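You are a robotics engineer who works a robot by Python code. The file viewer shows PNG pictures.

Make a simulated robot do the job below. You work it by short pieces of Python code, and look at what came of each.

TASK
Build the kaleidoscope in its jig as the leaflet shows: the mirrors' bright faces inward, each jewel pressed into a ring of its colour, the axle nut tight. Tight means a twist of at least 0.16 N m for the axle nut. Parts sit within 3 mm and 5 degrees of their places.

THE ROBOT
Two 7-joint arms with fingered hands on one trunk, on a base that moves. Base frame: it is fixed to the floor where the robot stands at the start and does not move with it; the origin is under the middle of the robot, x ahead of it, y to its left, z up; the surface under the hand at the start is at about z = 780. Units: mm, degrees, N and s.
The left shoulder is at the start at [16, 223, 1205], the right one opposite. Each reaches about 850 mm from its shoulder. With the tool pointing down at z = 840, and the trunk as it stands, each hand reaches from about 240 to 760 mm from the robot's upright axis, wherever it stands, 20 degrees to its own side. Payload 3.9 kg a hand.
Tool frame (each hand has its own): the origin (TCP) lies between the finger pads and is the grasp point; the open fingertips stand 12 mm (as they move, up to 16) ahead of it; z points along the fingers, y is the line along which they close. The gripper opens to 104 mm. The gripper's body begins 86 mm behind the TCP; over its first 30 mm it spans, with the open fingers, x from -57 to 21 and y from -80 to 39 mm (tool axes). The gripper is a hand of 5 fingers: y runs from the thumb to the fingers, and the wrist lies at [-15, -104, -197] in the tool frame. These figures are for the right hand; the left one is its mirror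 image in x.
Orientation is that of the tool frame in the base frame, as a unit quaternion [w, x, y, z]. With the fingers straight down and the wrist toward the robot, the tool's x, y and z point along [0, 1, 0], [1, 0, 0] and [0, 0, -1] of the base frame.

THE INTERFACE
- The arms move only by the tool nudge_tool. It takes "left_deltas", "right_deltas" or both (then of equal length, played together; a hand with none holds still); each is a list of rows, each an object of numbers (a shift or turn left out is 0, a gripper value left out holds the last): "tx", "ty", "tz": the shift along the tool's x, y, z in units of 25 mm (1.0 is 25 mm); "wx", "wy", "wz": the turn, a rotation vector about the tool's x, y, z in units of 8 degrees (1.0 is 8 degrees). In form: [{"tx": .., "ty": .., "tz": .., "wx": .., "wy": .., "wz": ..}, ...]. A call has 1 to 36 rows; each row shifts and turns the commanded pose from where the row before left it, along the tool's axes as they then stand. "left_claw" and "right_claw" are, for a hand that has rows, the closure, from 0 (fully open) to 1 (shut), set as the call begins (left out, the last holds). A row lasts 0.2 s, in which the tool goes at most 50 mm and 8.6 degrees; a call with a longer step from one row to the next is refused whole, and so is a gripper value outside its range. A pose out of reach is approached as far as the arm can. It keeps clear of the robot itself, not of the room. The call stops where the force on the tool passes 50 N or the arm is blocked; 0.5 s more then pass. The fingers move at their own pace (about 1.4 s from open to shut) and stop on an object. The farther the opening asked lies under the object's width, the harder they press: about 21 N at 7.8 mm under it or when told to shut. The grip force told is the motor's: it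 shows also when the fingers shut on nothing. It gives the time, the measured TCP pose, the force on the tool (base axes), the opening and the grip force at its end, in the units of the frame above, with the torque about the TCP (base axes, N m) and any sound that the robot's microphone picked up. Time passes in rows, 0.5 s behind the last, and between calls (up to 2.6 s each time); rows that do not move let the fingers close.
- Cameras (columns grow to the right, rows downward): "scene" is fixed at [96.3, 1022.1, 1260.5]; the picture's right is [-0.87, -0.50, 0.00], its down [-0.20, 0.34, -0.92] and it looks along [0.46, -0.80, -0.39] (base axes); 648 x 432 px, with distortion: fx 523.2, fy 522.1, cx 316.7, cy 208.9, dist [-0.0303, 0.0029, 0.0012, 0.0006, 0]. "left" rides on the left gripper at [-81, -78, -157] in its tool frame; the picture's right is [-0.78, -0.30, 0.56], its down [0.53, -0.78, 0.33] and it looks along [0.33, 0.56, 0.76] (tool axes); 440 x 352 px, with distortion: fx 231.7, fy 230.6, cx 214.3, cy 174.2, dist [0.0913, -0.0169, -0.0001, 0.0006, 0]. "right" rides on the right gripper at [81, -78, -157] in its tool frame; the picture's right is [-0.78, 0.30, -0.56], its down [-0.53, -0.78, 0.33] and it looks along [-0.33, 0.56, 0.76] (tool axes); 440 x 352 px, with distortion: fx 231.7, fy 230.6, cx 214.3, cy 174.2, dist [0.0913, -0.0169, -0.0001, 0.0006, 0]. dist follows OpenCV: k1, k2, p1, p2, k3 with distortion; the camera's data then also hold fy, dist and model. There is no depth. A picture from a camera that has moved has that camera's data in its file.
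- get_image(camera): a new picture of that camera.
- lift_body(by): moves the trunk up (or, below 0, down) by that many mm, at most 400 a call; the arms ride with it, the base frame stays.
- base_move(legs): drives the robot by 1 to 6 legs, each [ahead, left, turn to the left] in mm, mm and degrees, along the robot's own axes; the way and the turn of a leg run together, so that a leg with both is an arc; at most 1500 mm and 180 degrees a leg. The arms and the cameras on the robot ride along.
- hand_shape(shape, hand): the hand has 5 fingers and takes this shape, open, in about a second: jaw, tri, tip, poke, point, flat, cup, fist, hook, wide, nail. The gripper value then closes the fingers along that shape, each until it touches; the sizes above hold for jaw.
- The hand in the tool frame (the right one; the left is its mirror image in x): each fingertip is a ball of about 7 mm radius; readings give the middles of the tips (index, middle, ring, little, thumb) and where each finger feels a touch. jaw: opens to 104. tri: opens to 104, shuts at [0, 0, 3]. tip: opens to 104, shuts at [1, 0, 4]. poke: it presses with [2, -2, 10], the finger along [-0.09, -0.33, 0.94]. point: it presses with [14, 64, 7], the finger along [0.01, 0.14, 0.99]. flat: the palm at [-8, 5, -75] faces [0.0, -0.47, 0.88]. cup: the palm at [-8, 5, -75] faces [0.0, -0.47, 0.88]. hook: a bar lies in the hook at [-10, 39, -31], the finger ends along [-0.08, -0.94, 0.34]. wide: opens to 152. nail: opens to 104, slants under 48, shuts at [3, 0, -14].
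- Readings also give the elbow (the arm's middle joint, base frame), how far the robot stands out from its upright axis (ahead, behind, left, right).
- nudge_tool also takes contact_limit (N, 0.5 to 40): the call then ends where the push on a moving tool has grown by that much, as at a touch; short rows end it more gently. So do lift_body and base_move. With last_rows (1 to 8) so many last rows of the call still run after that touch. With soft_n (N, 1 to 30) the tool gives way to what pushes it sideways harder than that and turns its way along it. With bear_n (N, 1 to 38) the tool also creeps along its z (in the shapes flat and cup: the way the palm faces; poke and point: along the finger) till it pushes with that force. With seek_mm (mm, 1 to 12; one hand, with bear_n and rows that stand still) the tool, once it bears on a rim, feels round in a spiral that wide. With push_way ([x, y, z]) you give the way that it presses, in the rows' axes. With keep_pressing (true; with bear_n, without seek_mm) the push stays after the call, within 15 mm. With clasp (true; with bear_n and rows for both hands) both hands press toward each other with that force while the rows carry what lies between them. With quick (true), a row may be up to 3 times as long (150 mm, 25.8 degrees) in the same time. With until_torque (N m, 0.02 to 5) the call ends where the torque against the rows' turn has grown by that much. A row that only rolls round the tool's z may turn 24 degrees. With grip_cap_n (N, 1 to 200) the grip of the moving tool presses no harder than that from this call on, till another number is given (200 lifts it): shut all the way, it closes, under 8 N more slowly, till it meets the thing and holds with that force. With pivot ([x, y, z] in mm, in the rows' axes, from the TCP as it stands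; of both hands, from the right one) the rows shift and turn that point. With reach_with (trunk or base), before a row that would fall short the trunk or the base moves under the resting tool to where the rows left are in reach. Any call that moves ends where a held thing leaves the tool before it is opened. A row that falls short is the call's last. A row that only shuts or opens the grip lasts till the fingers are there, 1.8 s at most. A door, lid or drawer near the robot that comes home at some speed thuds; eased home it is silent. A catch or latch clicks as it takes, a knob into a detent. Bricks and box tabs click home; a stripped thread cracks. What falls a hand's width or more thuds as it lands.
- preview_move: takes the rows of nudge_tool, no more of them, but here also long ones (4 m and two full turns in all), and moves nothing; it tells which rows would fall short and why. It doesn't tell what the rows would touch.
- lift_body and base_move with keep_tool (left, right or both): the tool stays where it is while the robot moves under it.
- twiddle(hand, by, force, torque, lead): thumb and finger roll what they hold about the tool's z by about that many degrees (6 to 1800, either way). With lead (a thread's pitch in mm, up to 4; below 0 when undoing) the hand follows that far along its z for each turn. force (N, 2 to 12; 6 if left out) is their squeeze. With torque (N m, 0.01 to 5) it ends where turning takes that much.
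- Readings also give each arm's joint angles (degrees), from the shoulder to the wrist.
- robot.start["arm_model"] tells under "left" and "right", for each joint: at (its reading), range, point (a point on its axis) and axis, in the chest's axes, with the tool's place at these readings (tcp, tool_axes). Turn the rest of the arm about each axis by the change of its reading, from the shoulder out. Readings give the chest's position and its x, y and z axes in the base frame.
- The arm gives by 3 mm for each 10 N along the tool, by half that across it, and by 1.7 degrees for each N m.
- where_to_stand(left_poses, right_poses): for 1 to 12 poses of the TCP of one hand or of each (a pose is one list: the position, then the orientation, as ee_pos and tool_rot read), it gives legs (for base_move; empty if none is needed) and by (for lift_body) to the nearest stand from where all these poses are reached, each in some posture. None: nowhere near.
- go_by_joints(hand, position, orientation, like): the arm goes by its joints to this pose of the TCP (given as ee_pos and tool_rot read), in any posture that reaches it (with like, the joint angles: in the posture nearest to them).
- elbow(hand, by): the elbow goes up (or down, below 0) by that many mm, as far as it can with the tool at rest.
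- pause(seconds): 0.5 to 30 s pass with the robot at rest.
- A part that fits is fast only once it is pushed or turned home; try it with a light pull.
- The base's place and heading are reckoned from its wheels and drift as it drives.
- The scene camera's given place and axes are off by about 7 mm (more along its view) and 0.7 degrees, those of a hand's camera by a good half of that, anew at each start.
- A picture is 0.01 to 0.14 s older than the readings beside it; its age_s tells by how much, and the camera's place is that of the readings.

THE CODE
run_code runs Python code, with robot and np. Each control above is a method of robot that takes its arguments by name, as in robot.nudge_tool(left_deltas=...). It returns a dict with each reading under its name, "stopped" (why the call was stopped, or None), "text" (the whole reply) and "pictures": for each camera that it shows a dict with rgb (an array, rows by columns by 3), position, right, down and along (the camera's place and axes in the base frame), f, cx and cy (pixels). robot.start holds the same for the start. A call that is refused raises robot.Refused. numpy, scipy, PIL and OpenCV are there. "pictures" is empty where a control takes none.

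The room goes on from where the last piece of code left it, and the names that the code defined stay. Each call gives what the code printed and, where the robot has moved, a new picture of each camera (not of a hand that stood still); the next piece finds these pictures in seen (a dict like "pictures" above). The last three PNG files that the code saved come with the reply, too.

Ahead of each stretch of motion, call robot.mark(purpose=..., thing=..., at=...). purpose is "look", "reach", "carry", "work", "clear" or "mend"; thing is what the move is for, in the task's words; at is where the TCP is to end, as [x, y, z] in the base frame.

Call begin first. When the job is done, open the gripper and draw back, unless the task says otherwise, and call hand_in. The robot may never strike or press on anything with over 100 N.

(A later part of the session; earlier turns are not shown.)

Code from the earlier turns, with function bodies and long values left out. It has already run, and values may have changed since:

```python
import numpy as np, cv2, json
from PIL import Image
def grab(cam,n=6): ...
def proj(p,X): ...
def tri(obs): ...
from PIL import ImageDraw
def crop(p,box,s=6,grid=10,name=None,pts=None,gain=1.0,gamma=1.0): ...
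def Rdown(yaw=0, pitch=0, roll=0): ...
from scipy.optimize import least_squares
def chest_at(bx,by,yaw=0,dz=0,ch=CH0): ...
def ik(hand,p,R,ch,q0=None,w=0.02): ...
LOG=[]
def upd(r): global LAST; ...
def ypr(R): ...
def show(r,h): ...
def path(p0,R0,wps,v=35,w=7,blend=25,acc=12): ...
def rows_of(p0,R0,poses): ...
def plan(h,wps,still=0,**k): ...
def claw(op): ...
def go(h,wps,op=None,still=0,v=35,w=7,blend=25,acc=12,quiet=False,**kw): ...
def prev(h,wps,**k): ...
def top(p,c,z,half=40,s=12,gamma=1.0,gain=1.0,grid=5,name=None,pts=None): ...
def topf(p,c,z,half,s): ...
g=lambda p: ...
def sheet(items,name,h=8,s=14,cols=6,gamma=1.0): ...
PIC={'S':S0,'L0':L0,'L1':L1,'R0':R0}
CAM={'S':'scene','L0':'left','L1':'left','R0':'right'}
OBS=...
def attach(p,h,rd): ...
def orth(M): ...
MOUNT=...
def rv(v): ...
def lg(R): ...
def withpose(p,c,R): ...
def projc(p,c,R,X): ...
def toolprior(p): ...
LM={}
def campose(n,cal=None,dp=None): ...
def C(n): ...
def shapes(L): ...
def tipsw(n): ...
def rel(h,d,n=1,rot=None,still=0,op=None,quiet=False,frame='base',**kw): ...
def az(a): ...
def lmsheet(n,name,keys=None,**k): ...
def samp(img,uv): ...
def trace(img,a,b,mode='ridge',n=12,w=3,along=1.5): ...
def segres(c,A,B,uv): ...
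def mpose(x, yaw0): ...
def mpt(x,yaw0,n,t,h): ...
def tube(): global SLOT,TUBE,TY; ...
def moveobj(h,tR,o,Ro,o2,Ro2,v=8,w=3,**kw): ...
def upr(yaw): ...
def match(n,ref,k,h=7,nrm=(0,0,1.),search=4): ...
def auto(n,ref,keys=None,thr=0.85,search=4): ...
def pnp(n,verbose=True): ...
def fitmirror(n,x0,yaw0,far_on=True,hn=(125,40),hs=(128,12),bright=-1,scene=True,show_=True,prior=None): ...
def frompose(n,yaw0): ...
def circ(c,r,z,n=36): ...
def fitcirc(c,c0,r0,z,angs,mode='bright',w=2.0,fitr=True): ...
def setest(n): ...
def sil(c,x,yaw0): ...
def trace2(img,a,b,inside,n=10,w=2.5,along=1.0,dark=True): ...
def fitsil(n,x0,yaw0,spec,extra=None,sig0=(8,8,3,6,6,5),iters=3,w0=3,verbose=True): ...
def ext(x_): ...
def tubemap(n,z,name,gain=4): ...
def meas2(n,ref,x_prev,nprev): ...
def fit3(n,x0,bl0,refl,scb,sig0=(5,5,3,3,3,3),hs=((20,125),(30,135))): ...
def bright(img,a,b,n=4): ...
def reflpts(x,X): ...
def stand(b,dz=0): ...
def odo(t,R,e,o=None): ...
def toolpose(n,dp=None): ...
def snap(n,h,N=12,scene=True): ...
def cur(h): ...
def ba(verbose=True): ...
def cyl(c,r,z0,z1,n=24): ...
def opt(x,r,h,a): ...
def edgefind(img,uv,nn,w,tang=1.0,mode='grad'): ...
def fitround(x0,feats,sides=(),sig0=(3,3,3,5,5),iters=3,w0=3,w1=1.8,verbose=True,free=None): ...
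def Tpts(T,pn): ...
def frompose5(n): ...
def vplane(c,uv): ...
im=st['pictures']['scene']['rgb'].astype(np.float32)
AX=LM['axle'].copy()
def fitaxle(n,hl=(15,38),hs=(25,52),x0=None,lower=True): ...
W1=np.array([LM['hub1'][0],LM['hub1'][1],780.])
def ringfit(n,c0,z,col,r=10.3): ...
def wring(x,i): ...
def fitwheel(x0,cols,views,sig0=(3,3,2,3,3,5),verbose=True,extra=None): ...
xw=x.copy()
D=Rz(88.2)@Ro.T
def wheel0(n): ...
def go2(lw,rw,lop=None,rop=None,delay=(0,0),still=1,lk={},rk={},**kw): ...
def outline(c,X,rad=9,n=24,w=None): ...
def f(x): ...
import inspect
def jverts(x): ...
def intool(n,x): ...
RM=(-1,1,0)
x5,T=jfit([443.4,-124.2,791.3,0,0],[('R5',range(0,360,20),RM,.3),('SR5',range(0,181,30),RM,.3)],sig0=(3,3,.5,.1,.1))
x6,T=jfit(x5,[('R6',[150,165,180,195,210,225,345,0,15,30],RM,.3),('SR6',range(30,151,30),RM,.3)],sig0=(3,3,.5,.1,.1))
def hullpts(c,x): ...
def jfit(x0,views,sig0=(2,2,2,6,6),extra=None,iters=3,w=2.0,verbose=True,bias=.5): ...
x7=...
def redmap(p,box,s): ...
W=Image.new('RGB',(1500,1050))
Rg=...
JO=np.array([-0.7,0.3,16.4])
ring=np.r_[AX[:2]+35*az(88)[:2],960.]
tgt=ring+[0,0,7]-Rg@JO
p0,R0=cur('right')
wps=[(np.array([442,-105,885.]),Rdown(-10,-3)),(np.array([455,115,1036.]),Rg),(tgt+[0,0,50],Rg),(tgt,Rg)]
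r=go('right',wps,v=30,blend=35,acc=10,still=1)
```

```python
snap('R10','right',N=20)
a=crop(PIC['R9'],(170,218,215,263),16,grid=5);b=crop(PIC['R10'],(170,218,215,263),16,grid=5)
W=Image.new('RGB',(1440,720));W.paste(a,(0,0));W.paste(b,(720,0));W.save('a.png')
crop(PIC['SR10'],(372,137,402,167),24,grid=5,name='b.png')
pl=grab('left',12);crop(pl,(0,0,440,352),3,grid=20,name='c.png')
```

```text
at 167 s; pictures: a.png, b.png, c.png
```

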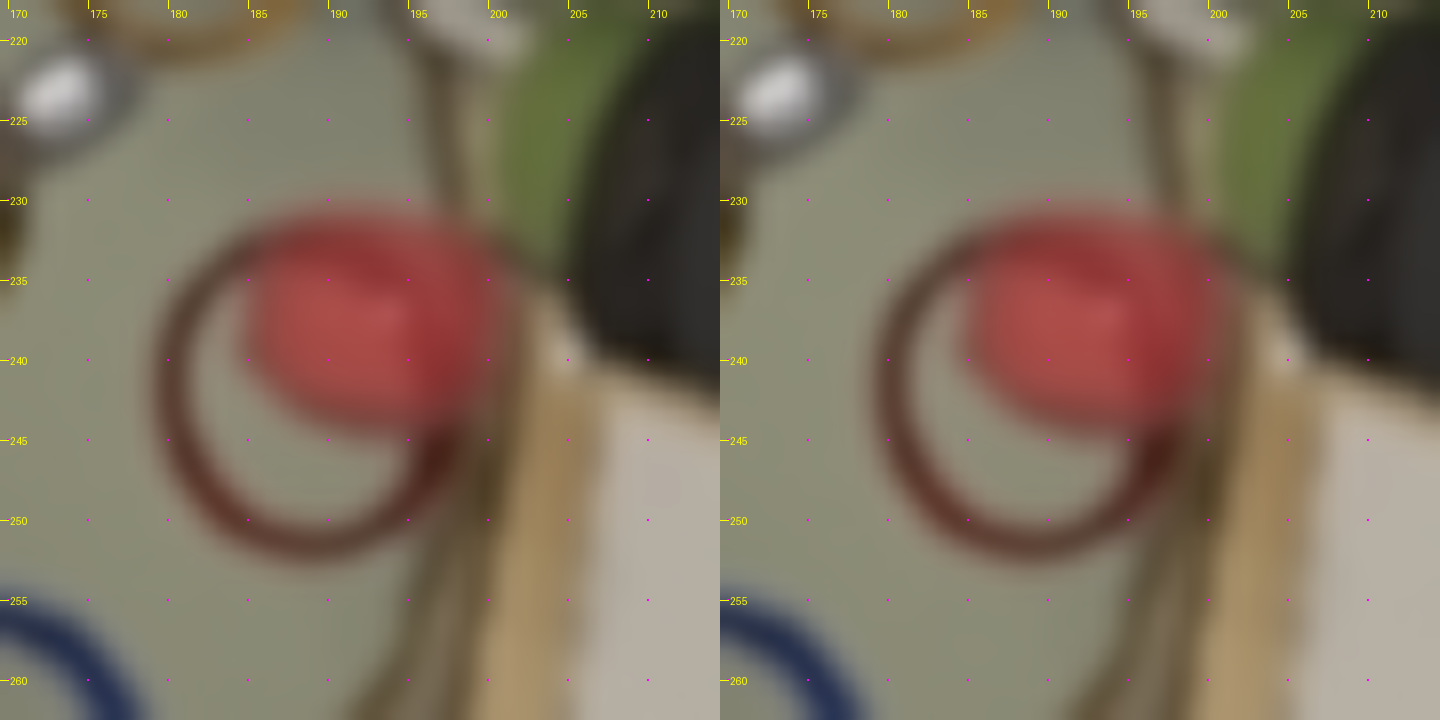

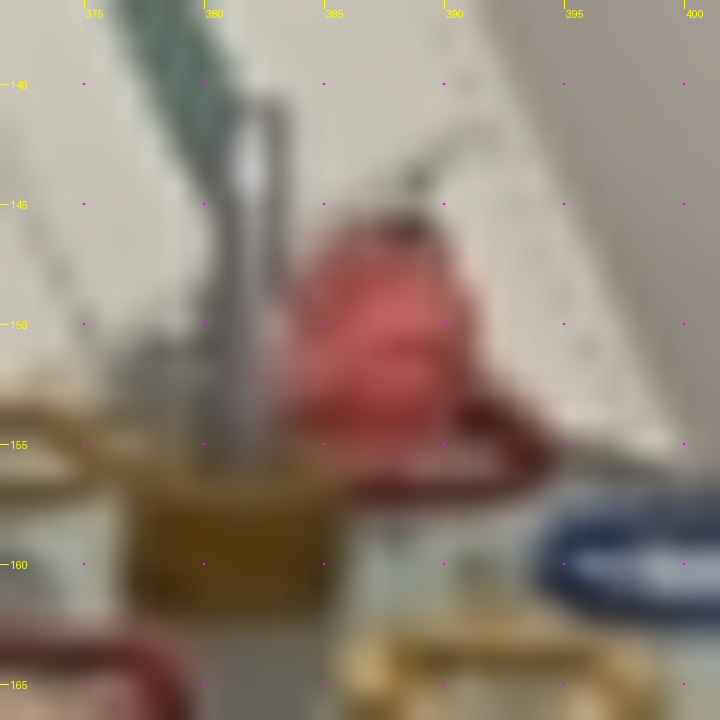

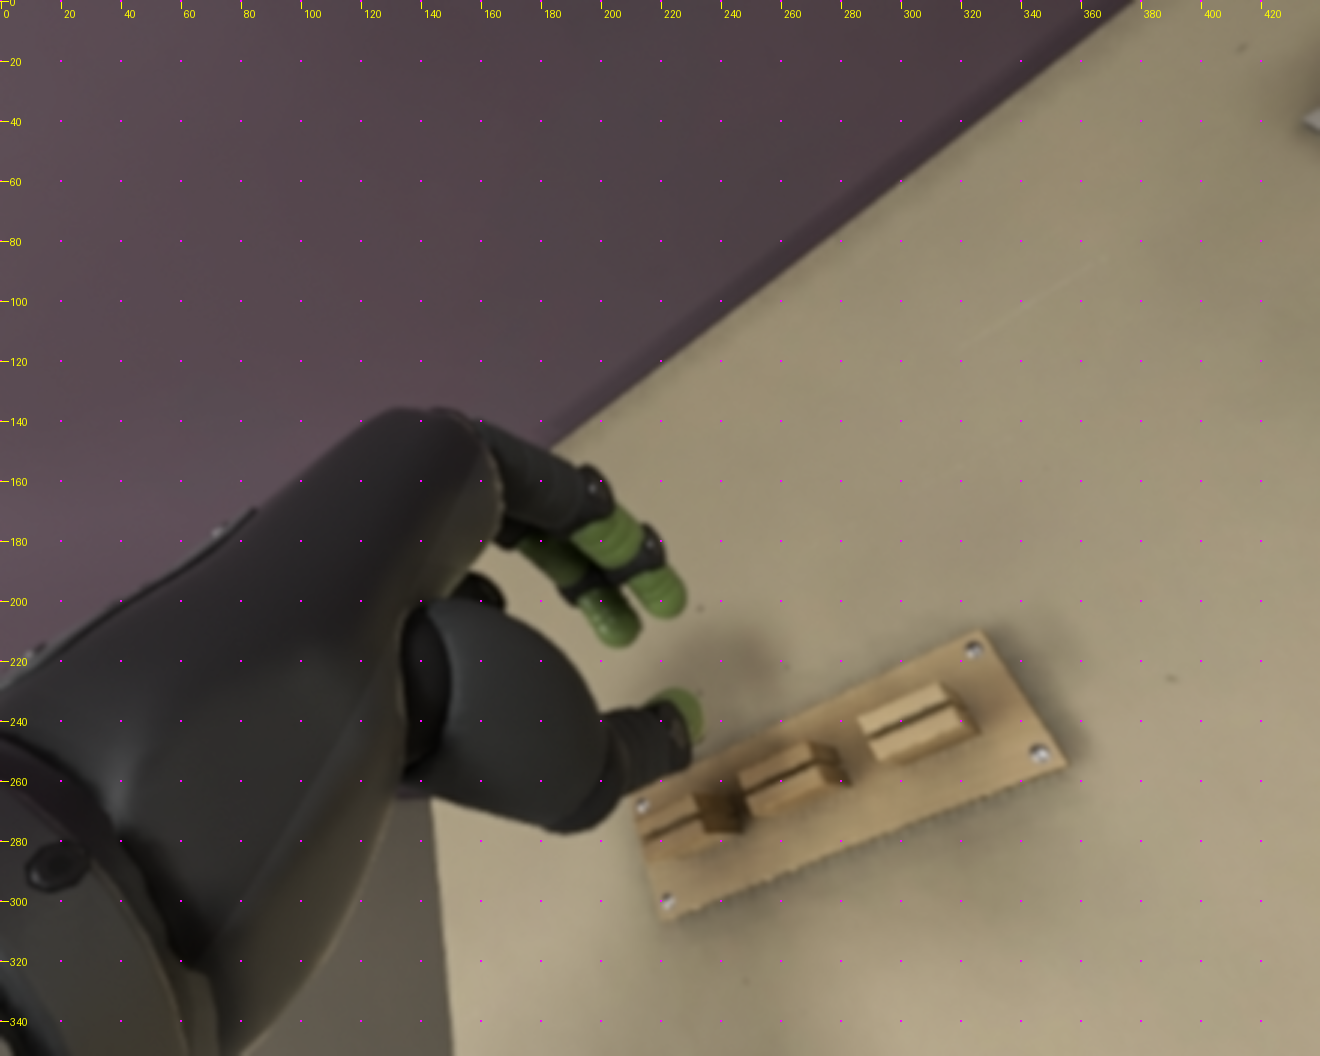

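```python
n='R10'
c=C(n)
for k in ['j1','j2','j3','j4','t1','t2','t3','t4','t5','axle','h1','h2','h3','h4']:
    if k in LM: print(k,np.round(LM[k],1),np.round(proj(c,LM[k]),1))
print([ (k,list(v)) for k,v in OBS.items() if 'j1' in v or 'j2' in v])
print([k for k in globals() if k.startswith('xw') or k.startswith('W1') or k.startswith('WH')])
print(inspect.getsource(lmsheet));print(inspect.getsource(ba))
```

```text
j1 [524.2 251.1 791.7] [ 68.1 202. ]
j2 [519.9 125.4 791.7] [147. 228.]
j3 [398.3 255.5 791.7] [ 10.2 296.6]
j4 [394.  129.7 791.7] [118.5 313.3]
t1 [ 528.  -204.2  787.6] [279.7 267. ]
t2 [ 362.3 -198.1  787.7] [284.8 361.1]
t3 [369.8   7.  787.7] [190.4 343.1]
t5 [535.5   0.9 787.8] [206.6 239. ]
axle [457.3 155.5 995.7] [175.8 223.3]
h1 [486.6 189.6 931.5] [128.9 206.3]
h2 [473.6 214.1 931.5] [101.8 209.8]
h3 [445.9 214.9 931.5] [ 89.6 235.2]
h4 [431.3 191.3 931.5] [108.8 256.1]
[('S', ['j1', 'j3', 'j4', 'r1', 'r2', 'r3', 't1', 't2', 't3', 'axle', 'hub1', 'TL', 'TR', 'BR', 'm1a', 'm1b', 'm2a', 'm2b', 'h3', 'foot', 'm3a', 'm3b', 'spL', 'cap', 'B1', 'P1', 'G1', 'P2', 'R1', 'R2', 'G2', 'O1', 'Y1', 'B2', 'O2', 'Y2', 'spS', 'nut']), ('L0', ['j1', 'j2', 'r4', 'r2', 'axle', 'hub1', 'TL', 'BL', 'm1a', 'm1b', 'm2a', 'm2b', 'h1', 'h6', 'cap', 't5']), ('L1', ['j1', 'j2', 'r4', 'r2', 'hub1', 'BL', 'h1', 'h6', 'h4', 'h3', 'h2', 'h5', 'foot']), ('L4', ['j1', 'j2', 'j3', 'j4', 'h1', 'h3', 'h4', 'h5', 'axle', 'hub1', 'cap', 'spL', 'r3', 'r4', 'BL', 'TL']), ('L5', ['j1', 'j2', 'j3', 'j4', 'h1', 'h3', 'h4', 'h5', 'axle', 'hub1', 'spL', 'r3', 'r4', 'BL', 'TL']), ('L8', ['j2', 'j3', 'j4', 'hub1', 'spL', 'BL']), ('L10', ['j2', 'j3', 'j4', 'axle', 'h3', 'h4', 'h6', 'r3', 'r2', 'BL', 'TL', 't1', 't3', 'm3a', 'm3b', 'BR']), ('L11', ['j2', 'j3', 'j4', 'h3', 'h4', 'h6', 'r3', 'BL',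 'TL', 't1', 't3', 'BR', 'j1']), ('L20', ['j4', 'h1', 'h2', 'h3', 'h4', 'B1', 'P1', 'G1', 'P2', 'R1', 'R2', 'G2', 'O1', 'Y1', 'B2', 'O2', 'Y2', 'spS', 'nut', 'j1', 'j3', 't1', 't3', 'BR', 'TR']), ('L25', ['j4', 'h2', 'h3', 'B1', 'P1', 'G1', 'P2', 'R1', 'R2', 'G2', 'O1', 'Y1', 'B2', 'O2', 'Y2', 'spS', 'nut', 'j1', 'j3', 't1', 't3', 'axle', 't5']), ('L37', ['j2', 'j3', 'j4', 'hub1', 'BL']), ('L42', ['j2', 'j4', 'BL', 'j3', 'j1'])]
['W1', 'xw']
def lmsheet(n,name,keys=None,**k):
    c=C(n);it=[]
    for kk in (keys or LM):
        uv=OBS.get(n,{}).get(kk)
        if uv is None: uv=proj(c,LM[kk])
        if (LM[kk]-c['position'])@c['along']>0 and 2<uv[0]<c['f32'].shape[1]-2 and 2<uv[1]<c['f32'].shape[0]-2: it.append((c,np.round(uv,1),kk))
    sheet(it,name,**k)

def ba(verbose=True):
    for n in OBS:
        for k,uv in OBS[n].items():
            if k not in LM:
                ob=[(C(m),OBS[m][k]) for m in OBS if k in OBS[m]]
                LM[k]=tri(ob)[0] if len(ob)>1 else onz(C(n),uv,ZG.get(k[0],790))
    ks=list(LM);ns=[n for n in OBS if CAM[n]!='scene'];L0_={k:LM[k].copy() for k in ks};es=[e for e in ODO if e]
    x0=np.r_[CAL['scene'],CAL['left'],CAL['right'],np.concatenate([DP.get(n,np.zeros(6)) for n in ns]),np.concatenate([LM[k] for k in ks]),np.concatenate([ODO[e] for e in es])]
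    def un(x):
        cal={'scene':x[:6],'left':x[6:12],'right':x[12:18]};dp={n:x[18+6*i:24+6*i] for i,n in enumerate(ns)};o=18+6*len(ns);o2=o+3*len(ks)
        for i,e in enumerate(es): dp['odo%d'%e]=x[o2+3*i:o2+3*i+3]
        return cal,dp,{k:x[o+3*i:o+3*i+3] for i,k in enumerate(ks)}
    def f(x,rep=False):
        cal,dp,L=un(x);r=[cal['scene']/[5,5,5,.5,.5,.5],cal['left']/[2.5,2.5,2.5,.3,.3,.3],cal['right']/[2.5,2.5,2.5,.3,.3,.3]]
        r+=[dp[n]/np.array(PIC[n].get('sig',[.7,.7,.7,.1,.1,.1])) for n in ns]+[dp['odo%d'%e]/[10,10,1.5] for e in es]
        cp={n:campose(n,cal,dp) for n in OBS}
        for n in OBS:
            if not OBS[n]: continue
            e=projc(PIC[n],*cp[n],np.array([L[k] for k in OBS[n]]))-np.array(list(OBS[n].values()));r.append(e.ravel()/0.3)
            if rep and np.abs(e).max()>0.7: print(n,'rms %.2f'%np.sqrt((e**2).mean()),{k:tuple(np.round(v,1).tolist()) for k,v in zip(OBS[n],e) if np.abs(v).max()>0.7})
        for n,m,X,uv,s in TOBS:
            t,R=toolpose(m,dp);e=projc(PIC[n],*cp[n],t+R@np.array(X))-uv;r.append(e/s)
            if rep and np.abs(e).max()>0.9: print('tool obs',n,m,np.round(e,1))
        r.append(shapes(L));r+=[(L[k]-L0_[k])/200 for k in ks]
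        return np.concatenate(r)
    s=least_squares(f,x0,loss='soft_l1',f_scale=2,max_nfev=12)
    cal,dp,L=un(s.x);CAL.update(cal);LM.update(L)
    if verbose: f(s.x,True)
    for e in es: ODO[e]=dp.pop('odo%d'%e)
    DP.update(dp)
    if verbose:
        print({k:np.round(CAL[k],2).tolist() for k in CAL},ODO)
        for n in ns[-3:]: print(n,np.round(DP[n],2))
at 167 s; pictures: none, as the robot has not moved
```

```python
auto('R10','L20',['j1','j3','j4','t3'],thr=.75);auto('R10','L25',['t5'],thr=.75)
print(OBS['R10']);lmsheet('R10','a.png',['j1','j3','j4','t3','axle','t5'])
print(xw,W1)
```

```text
R10 {'j1': 0.84, 'j3': 0.79, 'j4': 0.88, 't3': 0.91}
R10 {'t5': 0.57}
{'j1': (67.79394108815404, 201.77322418945334), 'j3': (8.795792876318215, 296.5278368151859), 'j4': (117.5190098988227, 313.7280033188996), 't3': (189.77776926292242, 343.1579645116044)}
[ 459.64  156.8  1001.88   -2.49   -1.39   91.09] [749.82 253.6  780.  ]
at 167 s; pictures: a.png
```

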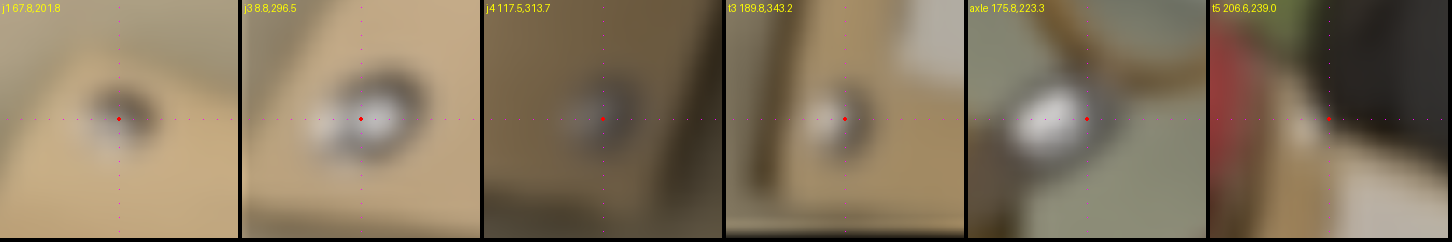

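```python
OBS['R10']['j3']=(9.4,296.4);pnp('R10')
print(toolpose('R10')[0],ypr(toolpose('R10')[1]))
XW,ob=fitwheel([457.35,155.65,953,0,0,88],'RYB',{'R10':[0,1,2,4,5],'SR10':[0,1,2,4,5]},sig0=(1,1,1,2,2,5))
for i in range(6): print(i,np.round(wring(XW,i),1))
rc=wring(XW,3)
res=[]
for a in range(0,360,30):
  for tl in (60,90):
    u=az(a)*np.sin(np.radians(tl))+np.array([0,0,np.cos(np.radians(tl))])
    w_=np.cross([0,0,1],u);w_=w_/np.linalg.norm(w_)*tl
    cen=tri([(C('R10'),(193,237.6)),(C('SR10'),(387.2,151.2))])[0]
    x0=np.r_[cen-4.2*u,w_[:2]]
    try:
        x,T=jfit(x0,[('R10',[100,120,140,160,180,270,290,310,330,350,10],RM,.3),('SR10',[200,225,250,315,340,0,20,90],RM,.4)],sig0=(5,5,5,40,40),verbose=False,bias=.4)
    except Exception as e: continue
    e=np.concatenate([((proj(c_,jverts(x))@D.T).max(0)-(pts*D).sum(1)-.4) for c_,D,pts,sg in T]);u=rv([x[3],x[4],0])[:,2]
    res.append((np.sqrt((e**2).mean()),x,u))
print(cen)
for e,x,u in sorted(res,key=lambda t:t[0])[:24]: print('%.2f'%e,np.round(x[:3]+4.2*u,1),'az %.0f el %.0f'%(np.degrees(np.arctan2(u[1],u[0])),np.degrees(np.arcsin(u[2]))),'zmin %.1f'%jverts(x)[:,2].min())
```

```text
R10 dp [ 0.16 -0.48  0.1  -0.05 -0.    0.08] rms 0.18 {}
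[ 456.01  138.01 1033.92] [-9.8 -6.   1.9]
wheel [458.77 154.97 952.39   0.05  -0.26  88.95] sd [0.14 0.13 0.22 0.4  0.38 0.22] 
 res [-0.1  0.1 -0.1  0.2  0.   0.   0.1  0.3  0.   0.  -0.1 -0.  -0.2 -0.2 -0.1  0.  -0.6 -0.  -0.5 -0.1]
0 [459.4 190.  957.7]
1 [428.8 173.  957.6]
2 [428.1 138.  957.5]
3 [458.1 120.  957.7]
4 [488.7 136.9 957.8]
5 [489.4 171.9 957.8]
[461.31 119.48 964.92]
0.28 [461.4 118.8 963.9] az 175 el 6 zmin 954.7
0.29 [462.4 119.2 965. ] az 26 el 39 zmin 955.4
0.29 [461.4 118.8 963.9] az 174 el 6 zmin 954.7
0.30 [461.5 118.8 963.9] az 174 el 6 zmin 954.7
0.32 [461.4 118.8 963.9] az 175 el 6 zmin 954.7
0.33 [462.3 119.5 965.3] az 25 el 41 zmin 955.9
0.33 [461.6 119.2 964.4] az -152 el -39 zmin 955.8
0.33 [461.6 119.2 964.4] az -153 el -38 zmin 955.7
0.33 [462.3 119.4 965.2] az 25 el 41 zmin 955.7
0.34 [462.3 119.4 965.2] az 26 el 42 zmin 955.8
0.34 [462.3 119.5 965.2] az 25 el 41 zmin 955.8
0.34 [461.6 119.2 964.4] az -152 el -39 zmin 955.8
0.34 [462.3 119.2 965. ] az 26 el 40 zmin 955.5
0.44 [461.4 118.9 964. ] az 175 el 5 zmin 954.8
0.44 [462.5 118.5 963.8] az -7 el -7 zmin 954.6
0.45 [462.2 118.8 964.5] az -21 el 12 zmin 954.9
0.46 [462.4 118.5 963.8] az -6 el -7 zmin 954.7
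0.46 [462.4 118.5 963.8] az -7 el -7 zmin 954.6
0.51 [463.  118.  964.1] az -8 el 12 zmin 954.6
0.55 [462.2 119.8 965.7] az 5 el 38 zmin 956.1
0.66 [462.6 117.9 963.2] az -70 el -11 zmin 953.9
0.74 [462.5 116.  961.7] az -106 el 9 zmin 952.3
0.75 [462.1 119.  963.5] az 108 el 5 zmin 954.3
0.83 [464.  115.  960.5] az -94 el 50 zmin 951.6
at 167 s; pictures: none, as the robot has not moved
```

```python
sA=grab('scene',40);PIC['SR10']['f32']=sA['f32']
bg=(PIC['SR8']['f32']+PIC['SR7']['f32']+PIC['SR6']['f32']+PIC['SR5']['f32'])/4
g=(sA['f32'][100:130,300:340].mean((0,1))/bg[100:130,300:340].mean((0,1)));print(g)
d=dict(sA);d['f32']=np.clip(128+1.2*(sA['f32']-bg*g),0,255).astype(np.float32)
b0=dict(sA);b0['f32']=bg.astype(np.float32)
rs=sorted(res,key=lambda t:t[0]);xA=rs[0][1];xB=rs[1][1]
W=Image.new('RGB',(1500,1000));bx=(377,140,397,160)
W.paste(crop(b0,bx,25,grid=5),(0,0));W.paste(crop(sA,bx,25,grid=5,pts=hullpts(C('SR10'),xA)),(500,0));W.paste(crop(d,bx,25,grid=5,pts=hullpts(C('SR10'),xB)),(1000,0))
bx=(181,226,206,251)
W.paste(crop(redmap(PIC['R10'],0,0),bx,20,grid=5),(0,500));W.paste(crop(PIC['R10'],bx,20,grid=5,pts=hullpts(C('R10'),xA)),(500,500));W.paste(crop(PIC['R10'],bx,20,grid=5,pts=hullpts(C('R10'),xB)),(1000,500));W.save('a.png')
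```

```text
[0.99 0.99 0.99]
at 167 s; pictures: a.png
```

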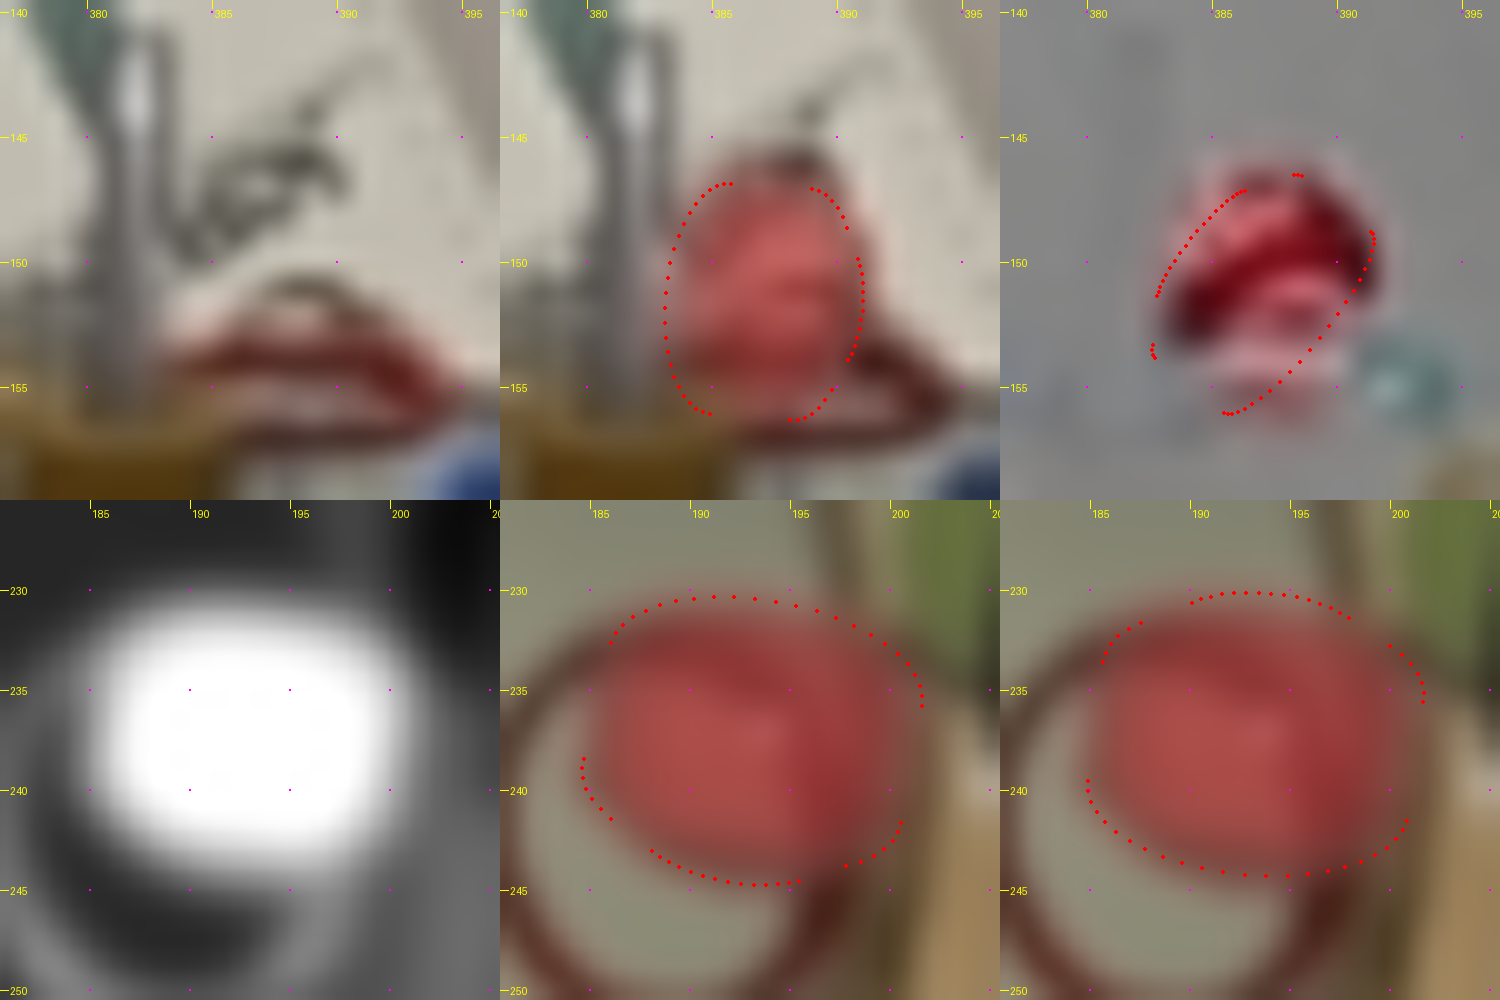

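```python
for l in LOG:
    for h in('left','right'):
        if l.get(h+'_shape') in('nail','tip') and (h=='right'): print(l['t'],h,l[h+'_shape'],l[h+'_opening'],l[h+'_fingertips'],l.get(h+'_ee_pos'))
seenop=set()
for l in LOG:
    if l.get('left_shape') in('nail','tip'):
        k=(l['left_shape'],round(l['left_opening']/3),l.get('left_touch') is not None)
        if k not in seenop: seenop.add(k);print(l['t'],'left',l['left_shape'],l['left_opening'],l['left_gripper_force'],l['left_fingertips'][0],l['left_fingertips'][1],l['left_fingertips'][4],l.get('left_touch'))
print([(n,PIC[n]['rd'].get(CAM[n]+'_shape'),PIC[n]['rd'].get(CAM[n]+'_opening')) for n in PIC if CAM[n]=='right' and 'rd' in PIC[n]])
```

```text
151.0 right nail 103.4 [[0.0, 57.4, 2.8], [-8.9, -2.5, -45.2], [-25.6, -6.8, -53.4], [-35.9, -9.3, -56.0], [0.2, -58.8, 2.1]] [486.6, -183.4, 1115.6]
155.0 right nail 28.5 [[2.1, 21.7, -14.5], [-8.0, -4.0, -46.4], [-24.8, -7.5, -55.5], [-36.8, -9.1, -62.4], [1.9, -22.0, -15.3]] [442.8, -129.0, 815.3]
47.9 left tip 103.3 0.1 [-0.9, 58.1, 3.2] [9.6, -3.6, -44.2] [-0.7, -59.2, 2.7] None
49.5 left tip 21.0 4.7 [0.4, 15.7, 3.1] [9.1, -3.8, -46.7] [-0.2, -18.8, 2.7] None
51.6 left tip 0.1 14.9 [-1.6, 2.8, 3.4] [8.2, -4.8, -57.2] [0.5, -8.4, 3.2] [[-2.8, -0.8, 4.4], None, None, None, [0.2, -3.2, 3.1]]
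68.5 left tip 9.9 0.0 [-0.4, 11.9, 4.4] [8.8, -4.6, -47.4] [-0.3, -13.2, 2.6] None
[('R2', 'jaw', 103.6), ('R3', 'nail', 28.5), ('R4', 'tri', 24.4), ('R5', 'tri', 28.6), ('R6', 'tri', 10.4), ('R7', 'tri', 8.9), ('R8', 'tri', 8.9), ('R9', 'tri', 0.2), ('R10', 'tri', 0.2)]
at 167 s; pictures: none, as the robot has not moved
```

```python
W=Image.new('RGB',(1440,1000))
W.paste(crop(PIC['SR3'],(410,150,470,205),12,grid=10),(0,0));W.paste(crop(PIC['SR4'],(410,150,470,205),12,grid=10),(720,0))
W.save('a.png')
crop(PIC['R3'],(170,140,320,290),7,name='b.png',gamma=.7)
crop(PIC['SR10'],(170,130,250,205),12,name='c.png',gamma=.8)
```

```text
at 167 s; pictures: a.png, b.png, c.png
```

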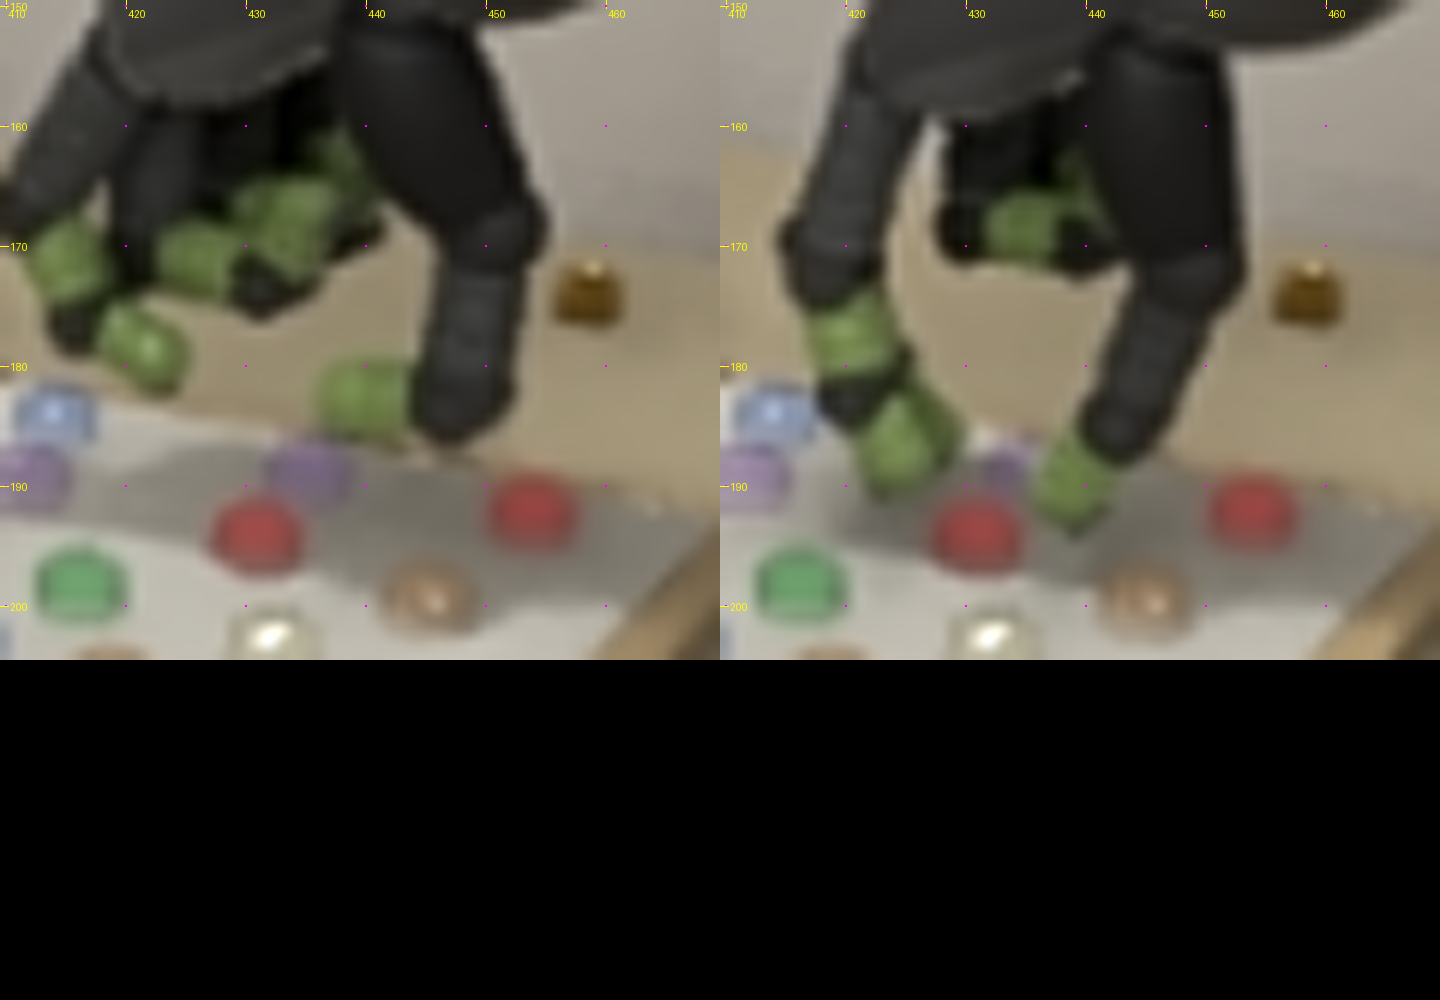

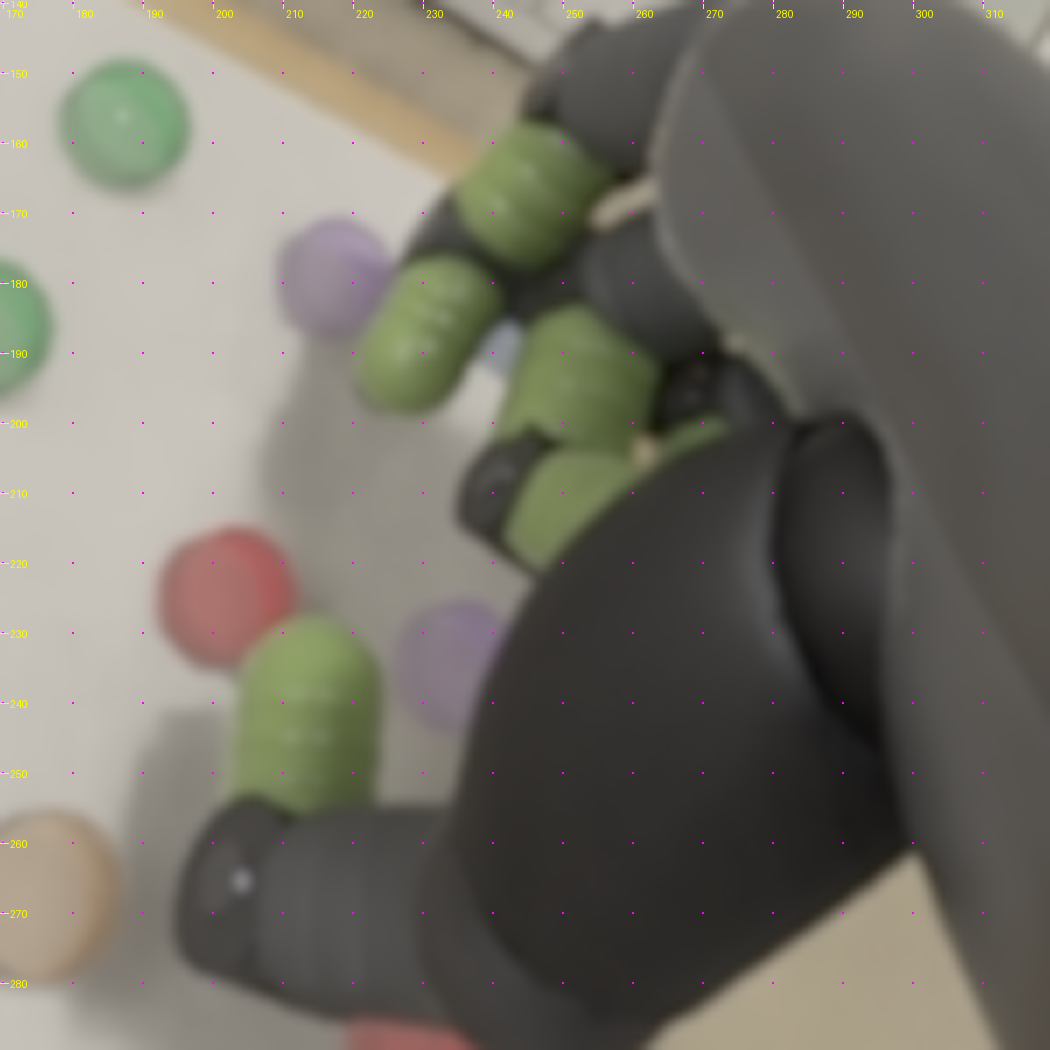

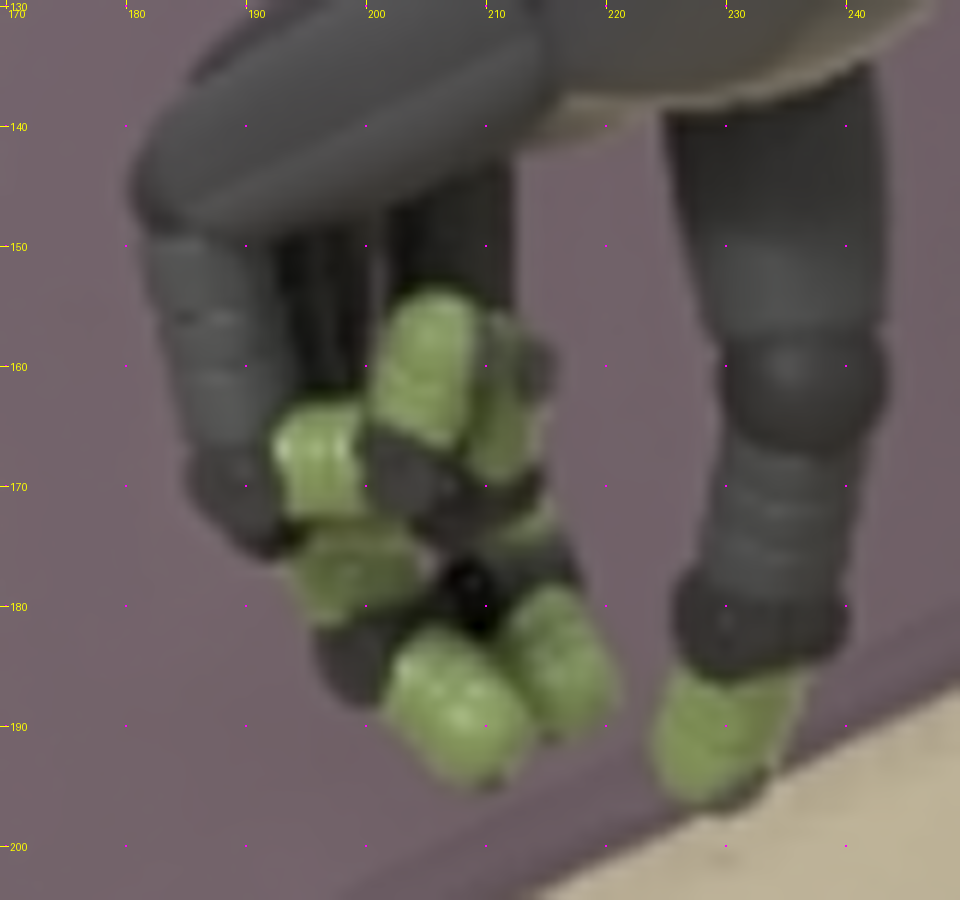

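```python
m_,M_=MOUNT['right'];Rl=Rdown(-8,0,0)
tl=np.array([461.5,112,1142.])-Rl@m_;print(tl)
robot.mark(purpose='mend',thing='red jewel',at=[round(float(v),1) for v in tl])
r=upd(robot.hand_shape(shape='tip',hand='right'));show(r,'right')
wps=[(np.array([500,80,1030.]),Rl),(tl,Rl)]
r=go('right',wps,op=22,v=25,blend=30,still=1)
snap('R11','right',N=24)
c=C('R11');uv=proj(c,np.array([461.8,119,964.5]));print(uv,c['position'])
u,v=np.round(uv).astype(int)
crop(PIC['R11'],(max(u-35,0),v-35,u+35,min(v+35,352)),14,grid=10,name='a.png')
```

```text
[527.47  20.93 985.  ]
t 168.1 stop None | right p [ 456.24  139.16 1033.2 ] ypr [-9.8 -5.9  1.9] F [-0.1, 0.5, 0.4] M [0.0, 0.0, -0.02] open 98.8 gf 0.0
t 171.1 stop None | right p [526.33  21.14 984.1 ] ypr [-8.  -0.  -0.2] F [-0.9, -0.1, 0.4] M [-0.03, 0.02, -0.03] open 21.5 gf 0.0
    right joints allow a turn about the tool's z of: [150.0, -200.0]
[ 32.71 274.97] [ 459.4   116.32 1147.35]
at 171 s; pictures: scene, right, a.png
```

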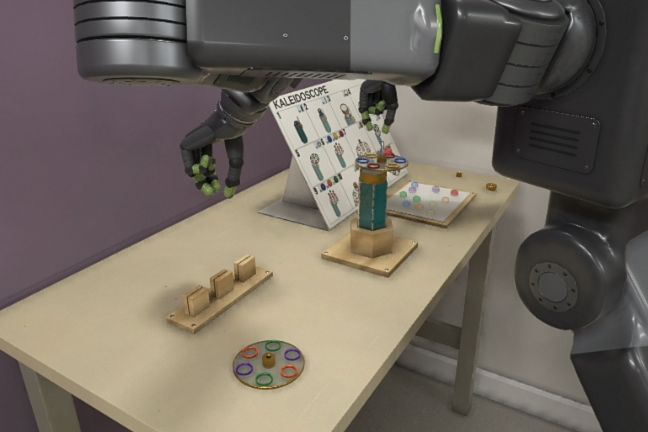

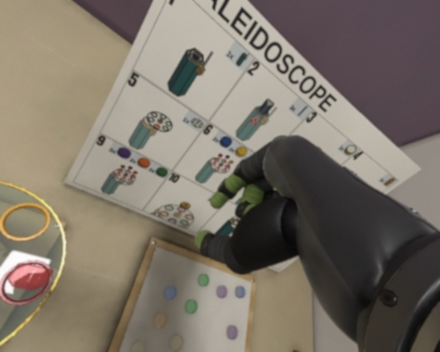

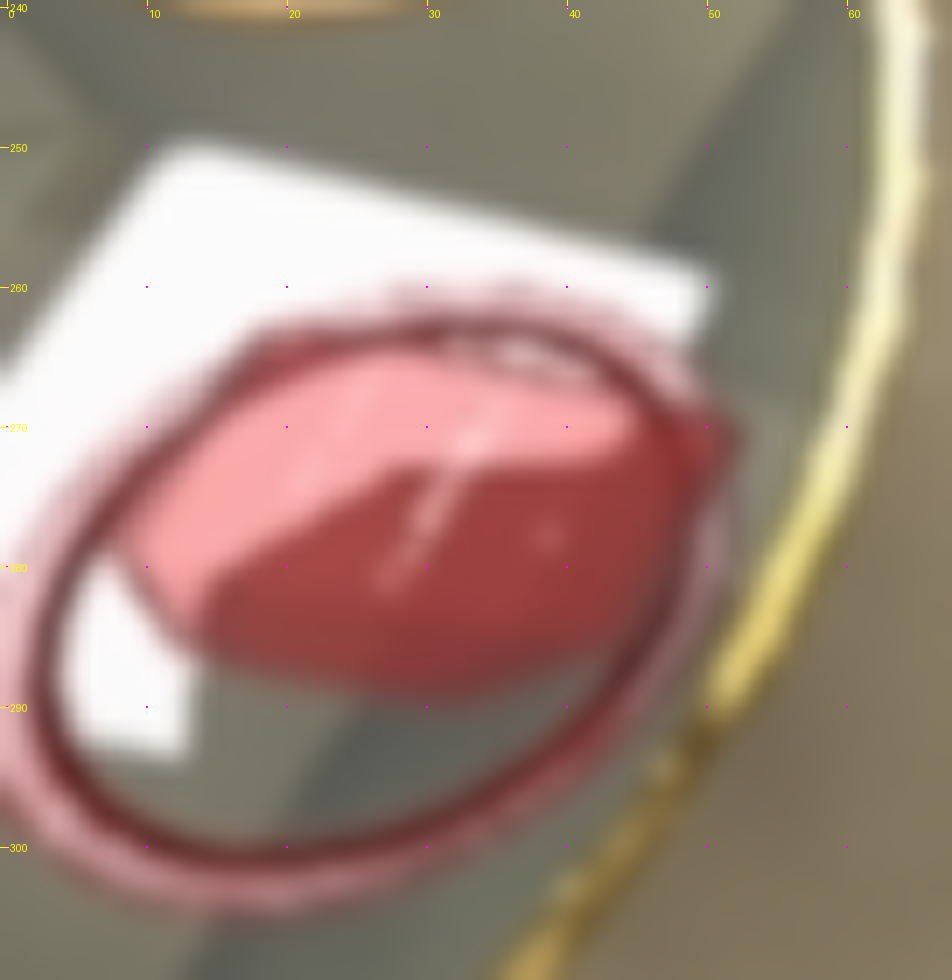

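```python
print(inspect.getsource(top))
auto('R11','R4',['t5','G1','G2','B2'],thr=.8)
XW2,ob=fitwheel(XW,'RYB',{'R11':[3,4]},sig0=(1,1,.1,.1,.1,.1))
c=C('R11')
xs=np.arange(480,442,-.05);ys=np.arange(138,100,-.05)
G=np.stack(np.meshgrid(xs,ys,indexing='ij'),-1);P_=np.c_[G.reshape(-1,2),np.full(G.shape[0]*G.shape[1],964.5)]
im=samp(c['f32'],proj(c,P_)).reshape(len(xs),len(ys),3)
I=Image.fromarray(np.clip(im,0,255).astype(np.uint8));D=ImageDraw.Draw(I)
for x in range(445,481,5): D.text((2,(480-x)*20-5),str(x),fill=(0,0,255))
for y in range(105,139,5):
    D.text(((138-y)*20-8,2),str(y),fill=(0,0,255))
    for x in range(445,481,5): D.rectangle([(138-y)*20-1,(480-x)*20-1,(138-y)*20+1,(480-x)*20+1],fill=(0,0,255))
I.save('a.png')
```

```text
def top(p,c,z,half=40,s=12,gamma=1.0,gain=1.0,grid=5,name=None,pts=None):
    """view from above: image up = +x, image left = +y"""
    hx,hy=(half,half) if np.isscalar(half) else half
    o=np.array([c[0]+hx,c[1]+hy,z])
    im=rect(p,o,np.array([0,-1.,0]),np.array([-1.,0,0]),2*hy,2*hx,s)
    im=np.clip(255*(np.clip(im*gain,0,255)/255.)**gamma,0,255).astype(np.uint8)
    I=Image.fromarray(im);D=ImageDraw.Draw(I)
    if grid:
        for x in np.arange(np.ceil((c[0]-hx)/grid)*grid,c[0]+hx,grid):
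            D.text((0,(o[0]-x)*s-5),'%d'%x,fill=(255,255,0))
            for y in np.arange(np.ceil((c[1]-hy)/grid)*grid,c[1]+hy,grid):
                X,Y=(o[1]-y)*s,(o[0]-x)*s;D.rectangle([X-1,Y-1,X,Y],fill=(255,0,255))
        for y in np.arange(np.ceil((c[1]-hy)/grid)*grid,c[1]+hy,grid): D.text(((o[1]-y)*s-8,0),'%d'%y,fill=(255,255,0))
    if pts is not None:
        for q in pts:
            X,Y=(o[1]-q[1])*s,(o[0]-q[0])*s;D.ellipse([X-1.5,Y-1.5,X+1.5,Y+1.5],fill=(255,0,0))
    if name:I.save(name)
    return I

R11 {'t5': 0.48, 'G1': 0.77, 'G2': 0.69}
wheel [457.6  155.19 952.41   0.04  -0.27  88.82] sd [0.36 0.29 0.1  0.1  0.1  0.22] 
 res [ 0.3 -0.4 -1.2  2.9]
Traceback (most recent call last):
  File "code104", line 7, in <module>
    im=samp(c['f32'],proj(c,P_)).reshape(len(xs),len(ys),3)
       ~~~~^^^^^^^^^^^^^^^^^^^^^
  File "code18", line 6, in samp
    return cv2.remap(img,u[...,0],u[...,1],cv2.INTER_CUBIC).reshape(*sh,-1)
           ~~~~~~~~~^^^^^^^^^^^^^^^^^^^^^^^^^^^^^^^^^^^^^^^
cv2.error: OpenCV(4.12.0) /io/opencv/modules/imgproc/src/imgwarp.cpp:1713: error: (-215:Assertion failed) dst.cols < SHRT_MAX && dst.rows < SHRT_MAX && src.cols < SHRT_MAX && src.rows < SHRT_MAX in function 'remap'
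at 171 s; pictures: none, as the robot has not moved
```

```python
c=C('R11')
a=top(c,(459,120),964.5,half=17,s=22);b=top(c,(459,120),958.5,half=17,s=22)
W=Image.new('RGB',(1500,750));W.paste(a,(0,0));W.paste(b,(750,0));W.save('a.png')
```

```text
at 171 s; pictures: a.png
```

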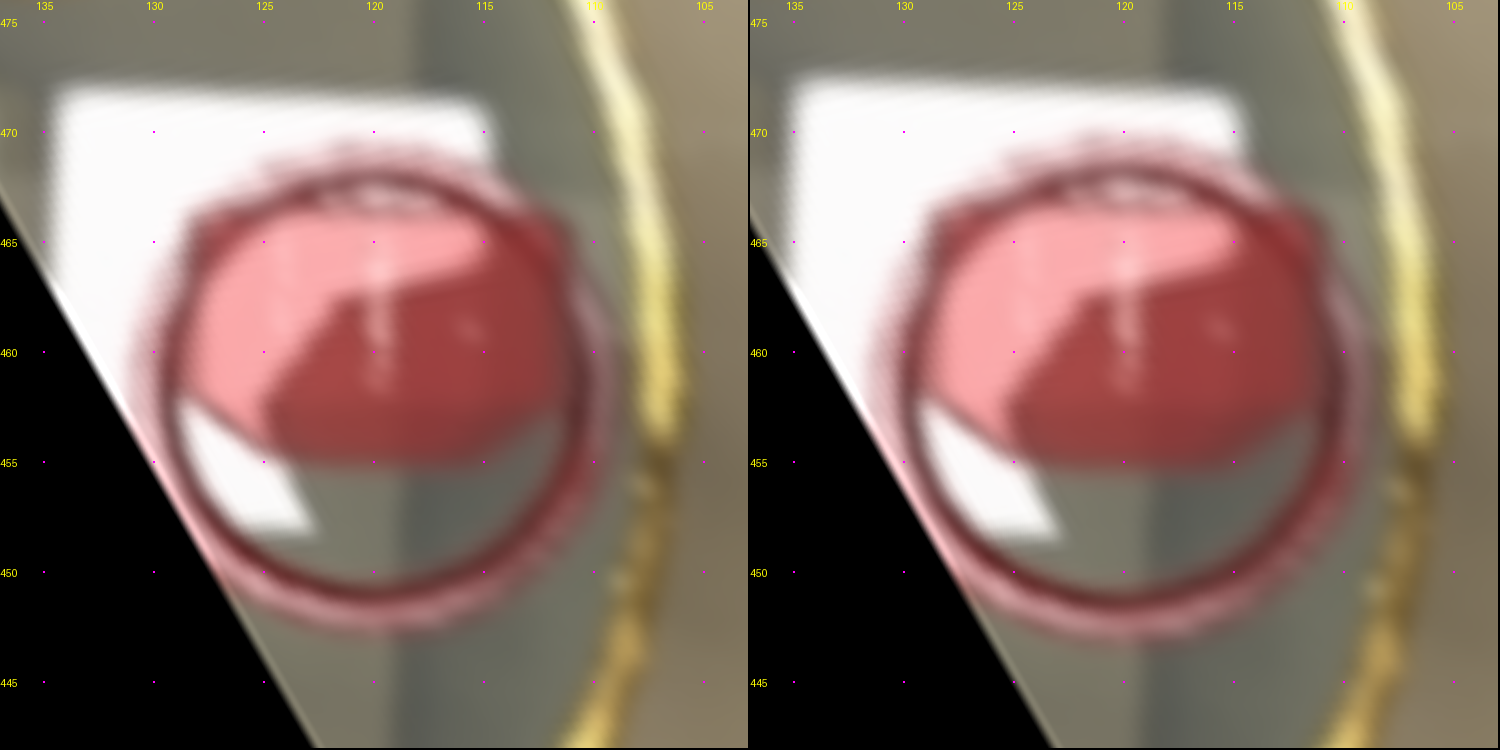

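```python
Rm=Rdown(0,0,0);tm=np.array([460.6,120,988.])
robot.mark(purpose='mend',thing='red jewel',at=[460.6,120,972])
r=go('right',[(np.array([468,88,1000.]),Rm),(tm+[0,0,8],Rm),(tm,Rm)],v=25,blend=15,acc=8,still=1)
print(r['right_fingertips'])
snap('R12','right')
auto('R12','R10',['j1','j4','j3','t3'],thr=.8)
if len(OBS['R12'])>1: pnp('R12')
print(toolpose('R12')[0]);print(tipsw('R12')[[0,4]])
XW2,ob=fitwheel(XW,'RYB',{'R12':[0,1,2,5]},sig0=(2,2,.3,.2,.2,3))
crop(PIC['R12'],(130,160,260,290),8,name='a.png');crop(PIC['SR12'],(355,120,415,175),15,name='b.png')
```

```text
t 173.1 stop None | right p [459.9  120.59 989.8 ] ypr [-0.2  0.2  0.2] F [0.1, 0.8, -0.2] M [0.01, 0.0, 0.01] open 21.5 gf 0.0
    right joints allow a turn about the tool's z of: [110.0, -220.0]
[[0.4, 17.6, 4.4], [-9.1, -3.7, -47.3], [-25.0, -7.2, -55.2], [-36.1, -8.4, -62.2], [-0.5, -18.8, 3.4]]
R12 {'j1': 0.94, 'j4': 0.95, 'j3': 0.0, 't3': 0.99}
R12 dp [ 0.3  -0.49  0.03 -0.05 -0.    0.07] rms 0.21 {}
[459.88 119.58 990.03]
[[477.46 119.94 985.57]
 [441.06 119.16 986.7 ]]
wheel [458.88 155.22 952.35   0.06  -0.22  89.14] sd [0.14 0.11 0.27 0.2  0.2  0.18] 
 res [-0.   0.1 -0.1  0.1  0.  -0.1  0.1 -0.1]
at 173 s; pictures: scene, right, a.png, b.png
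```

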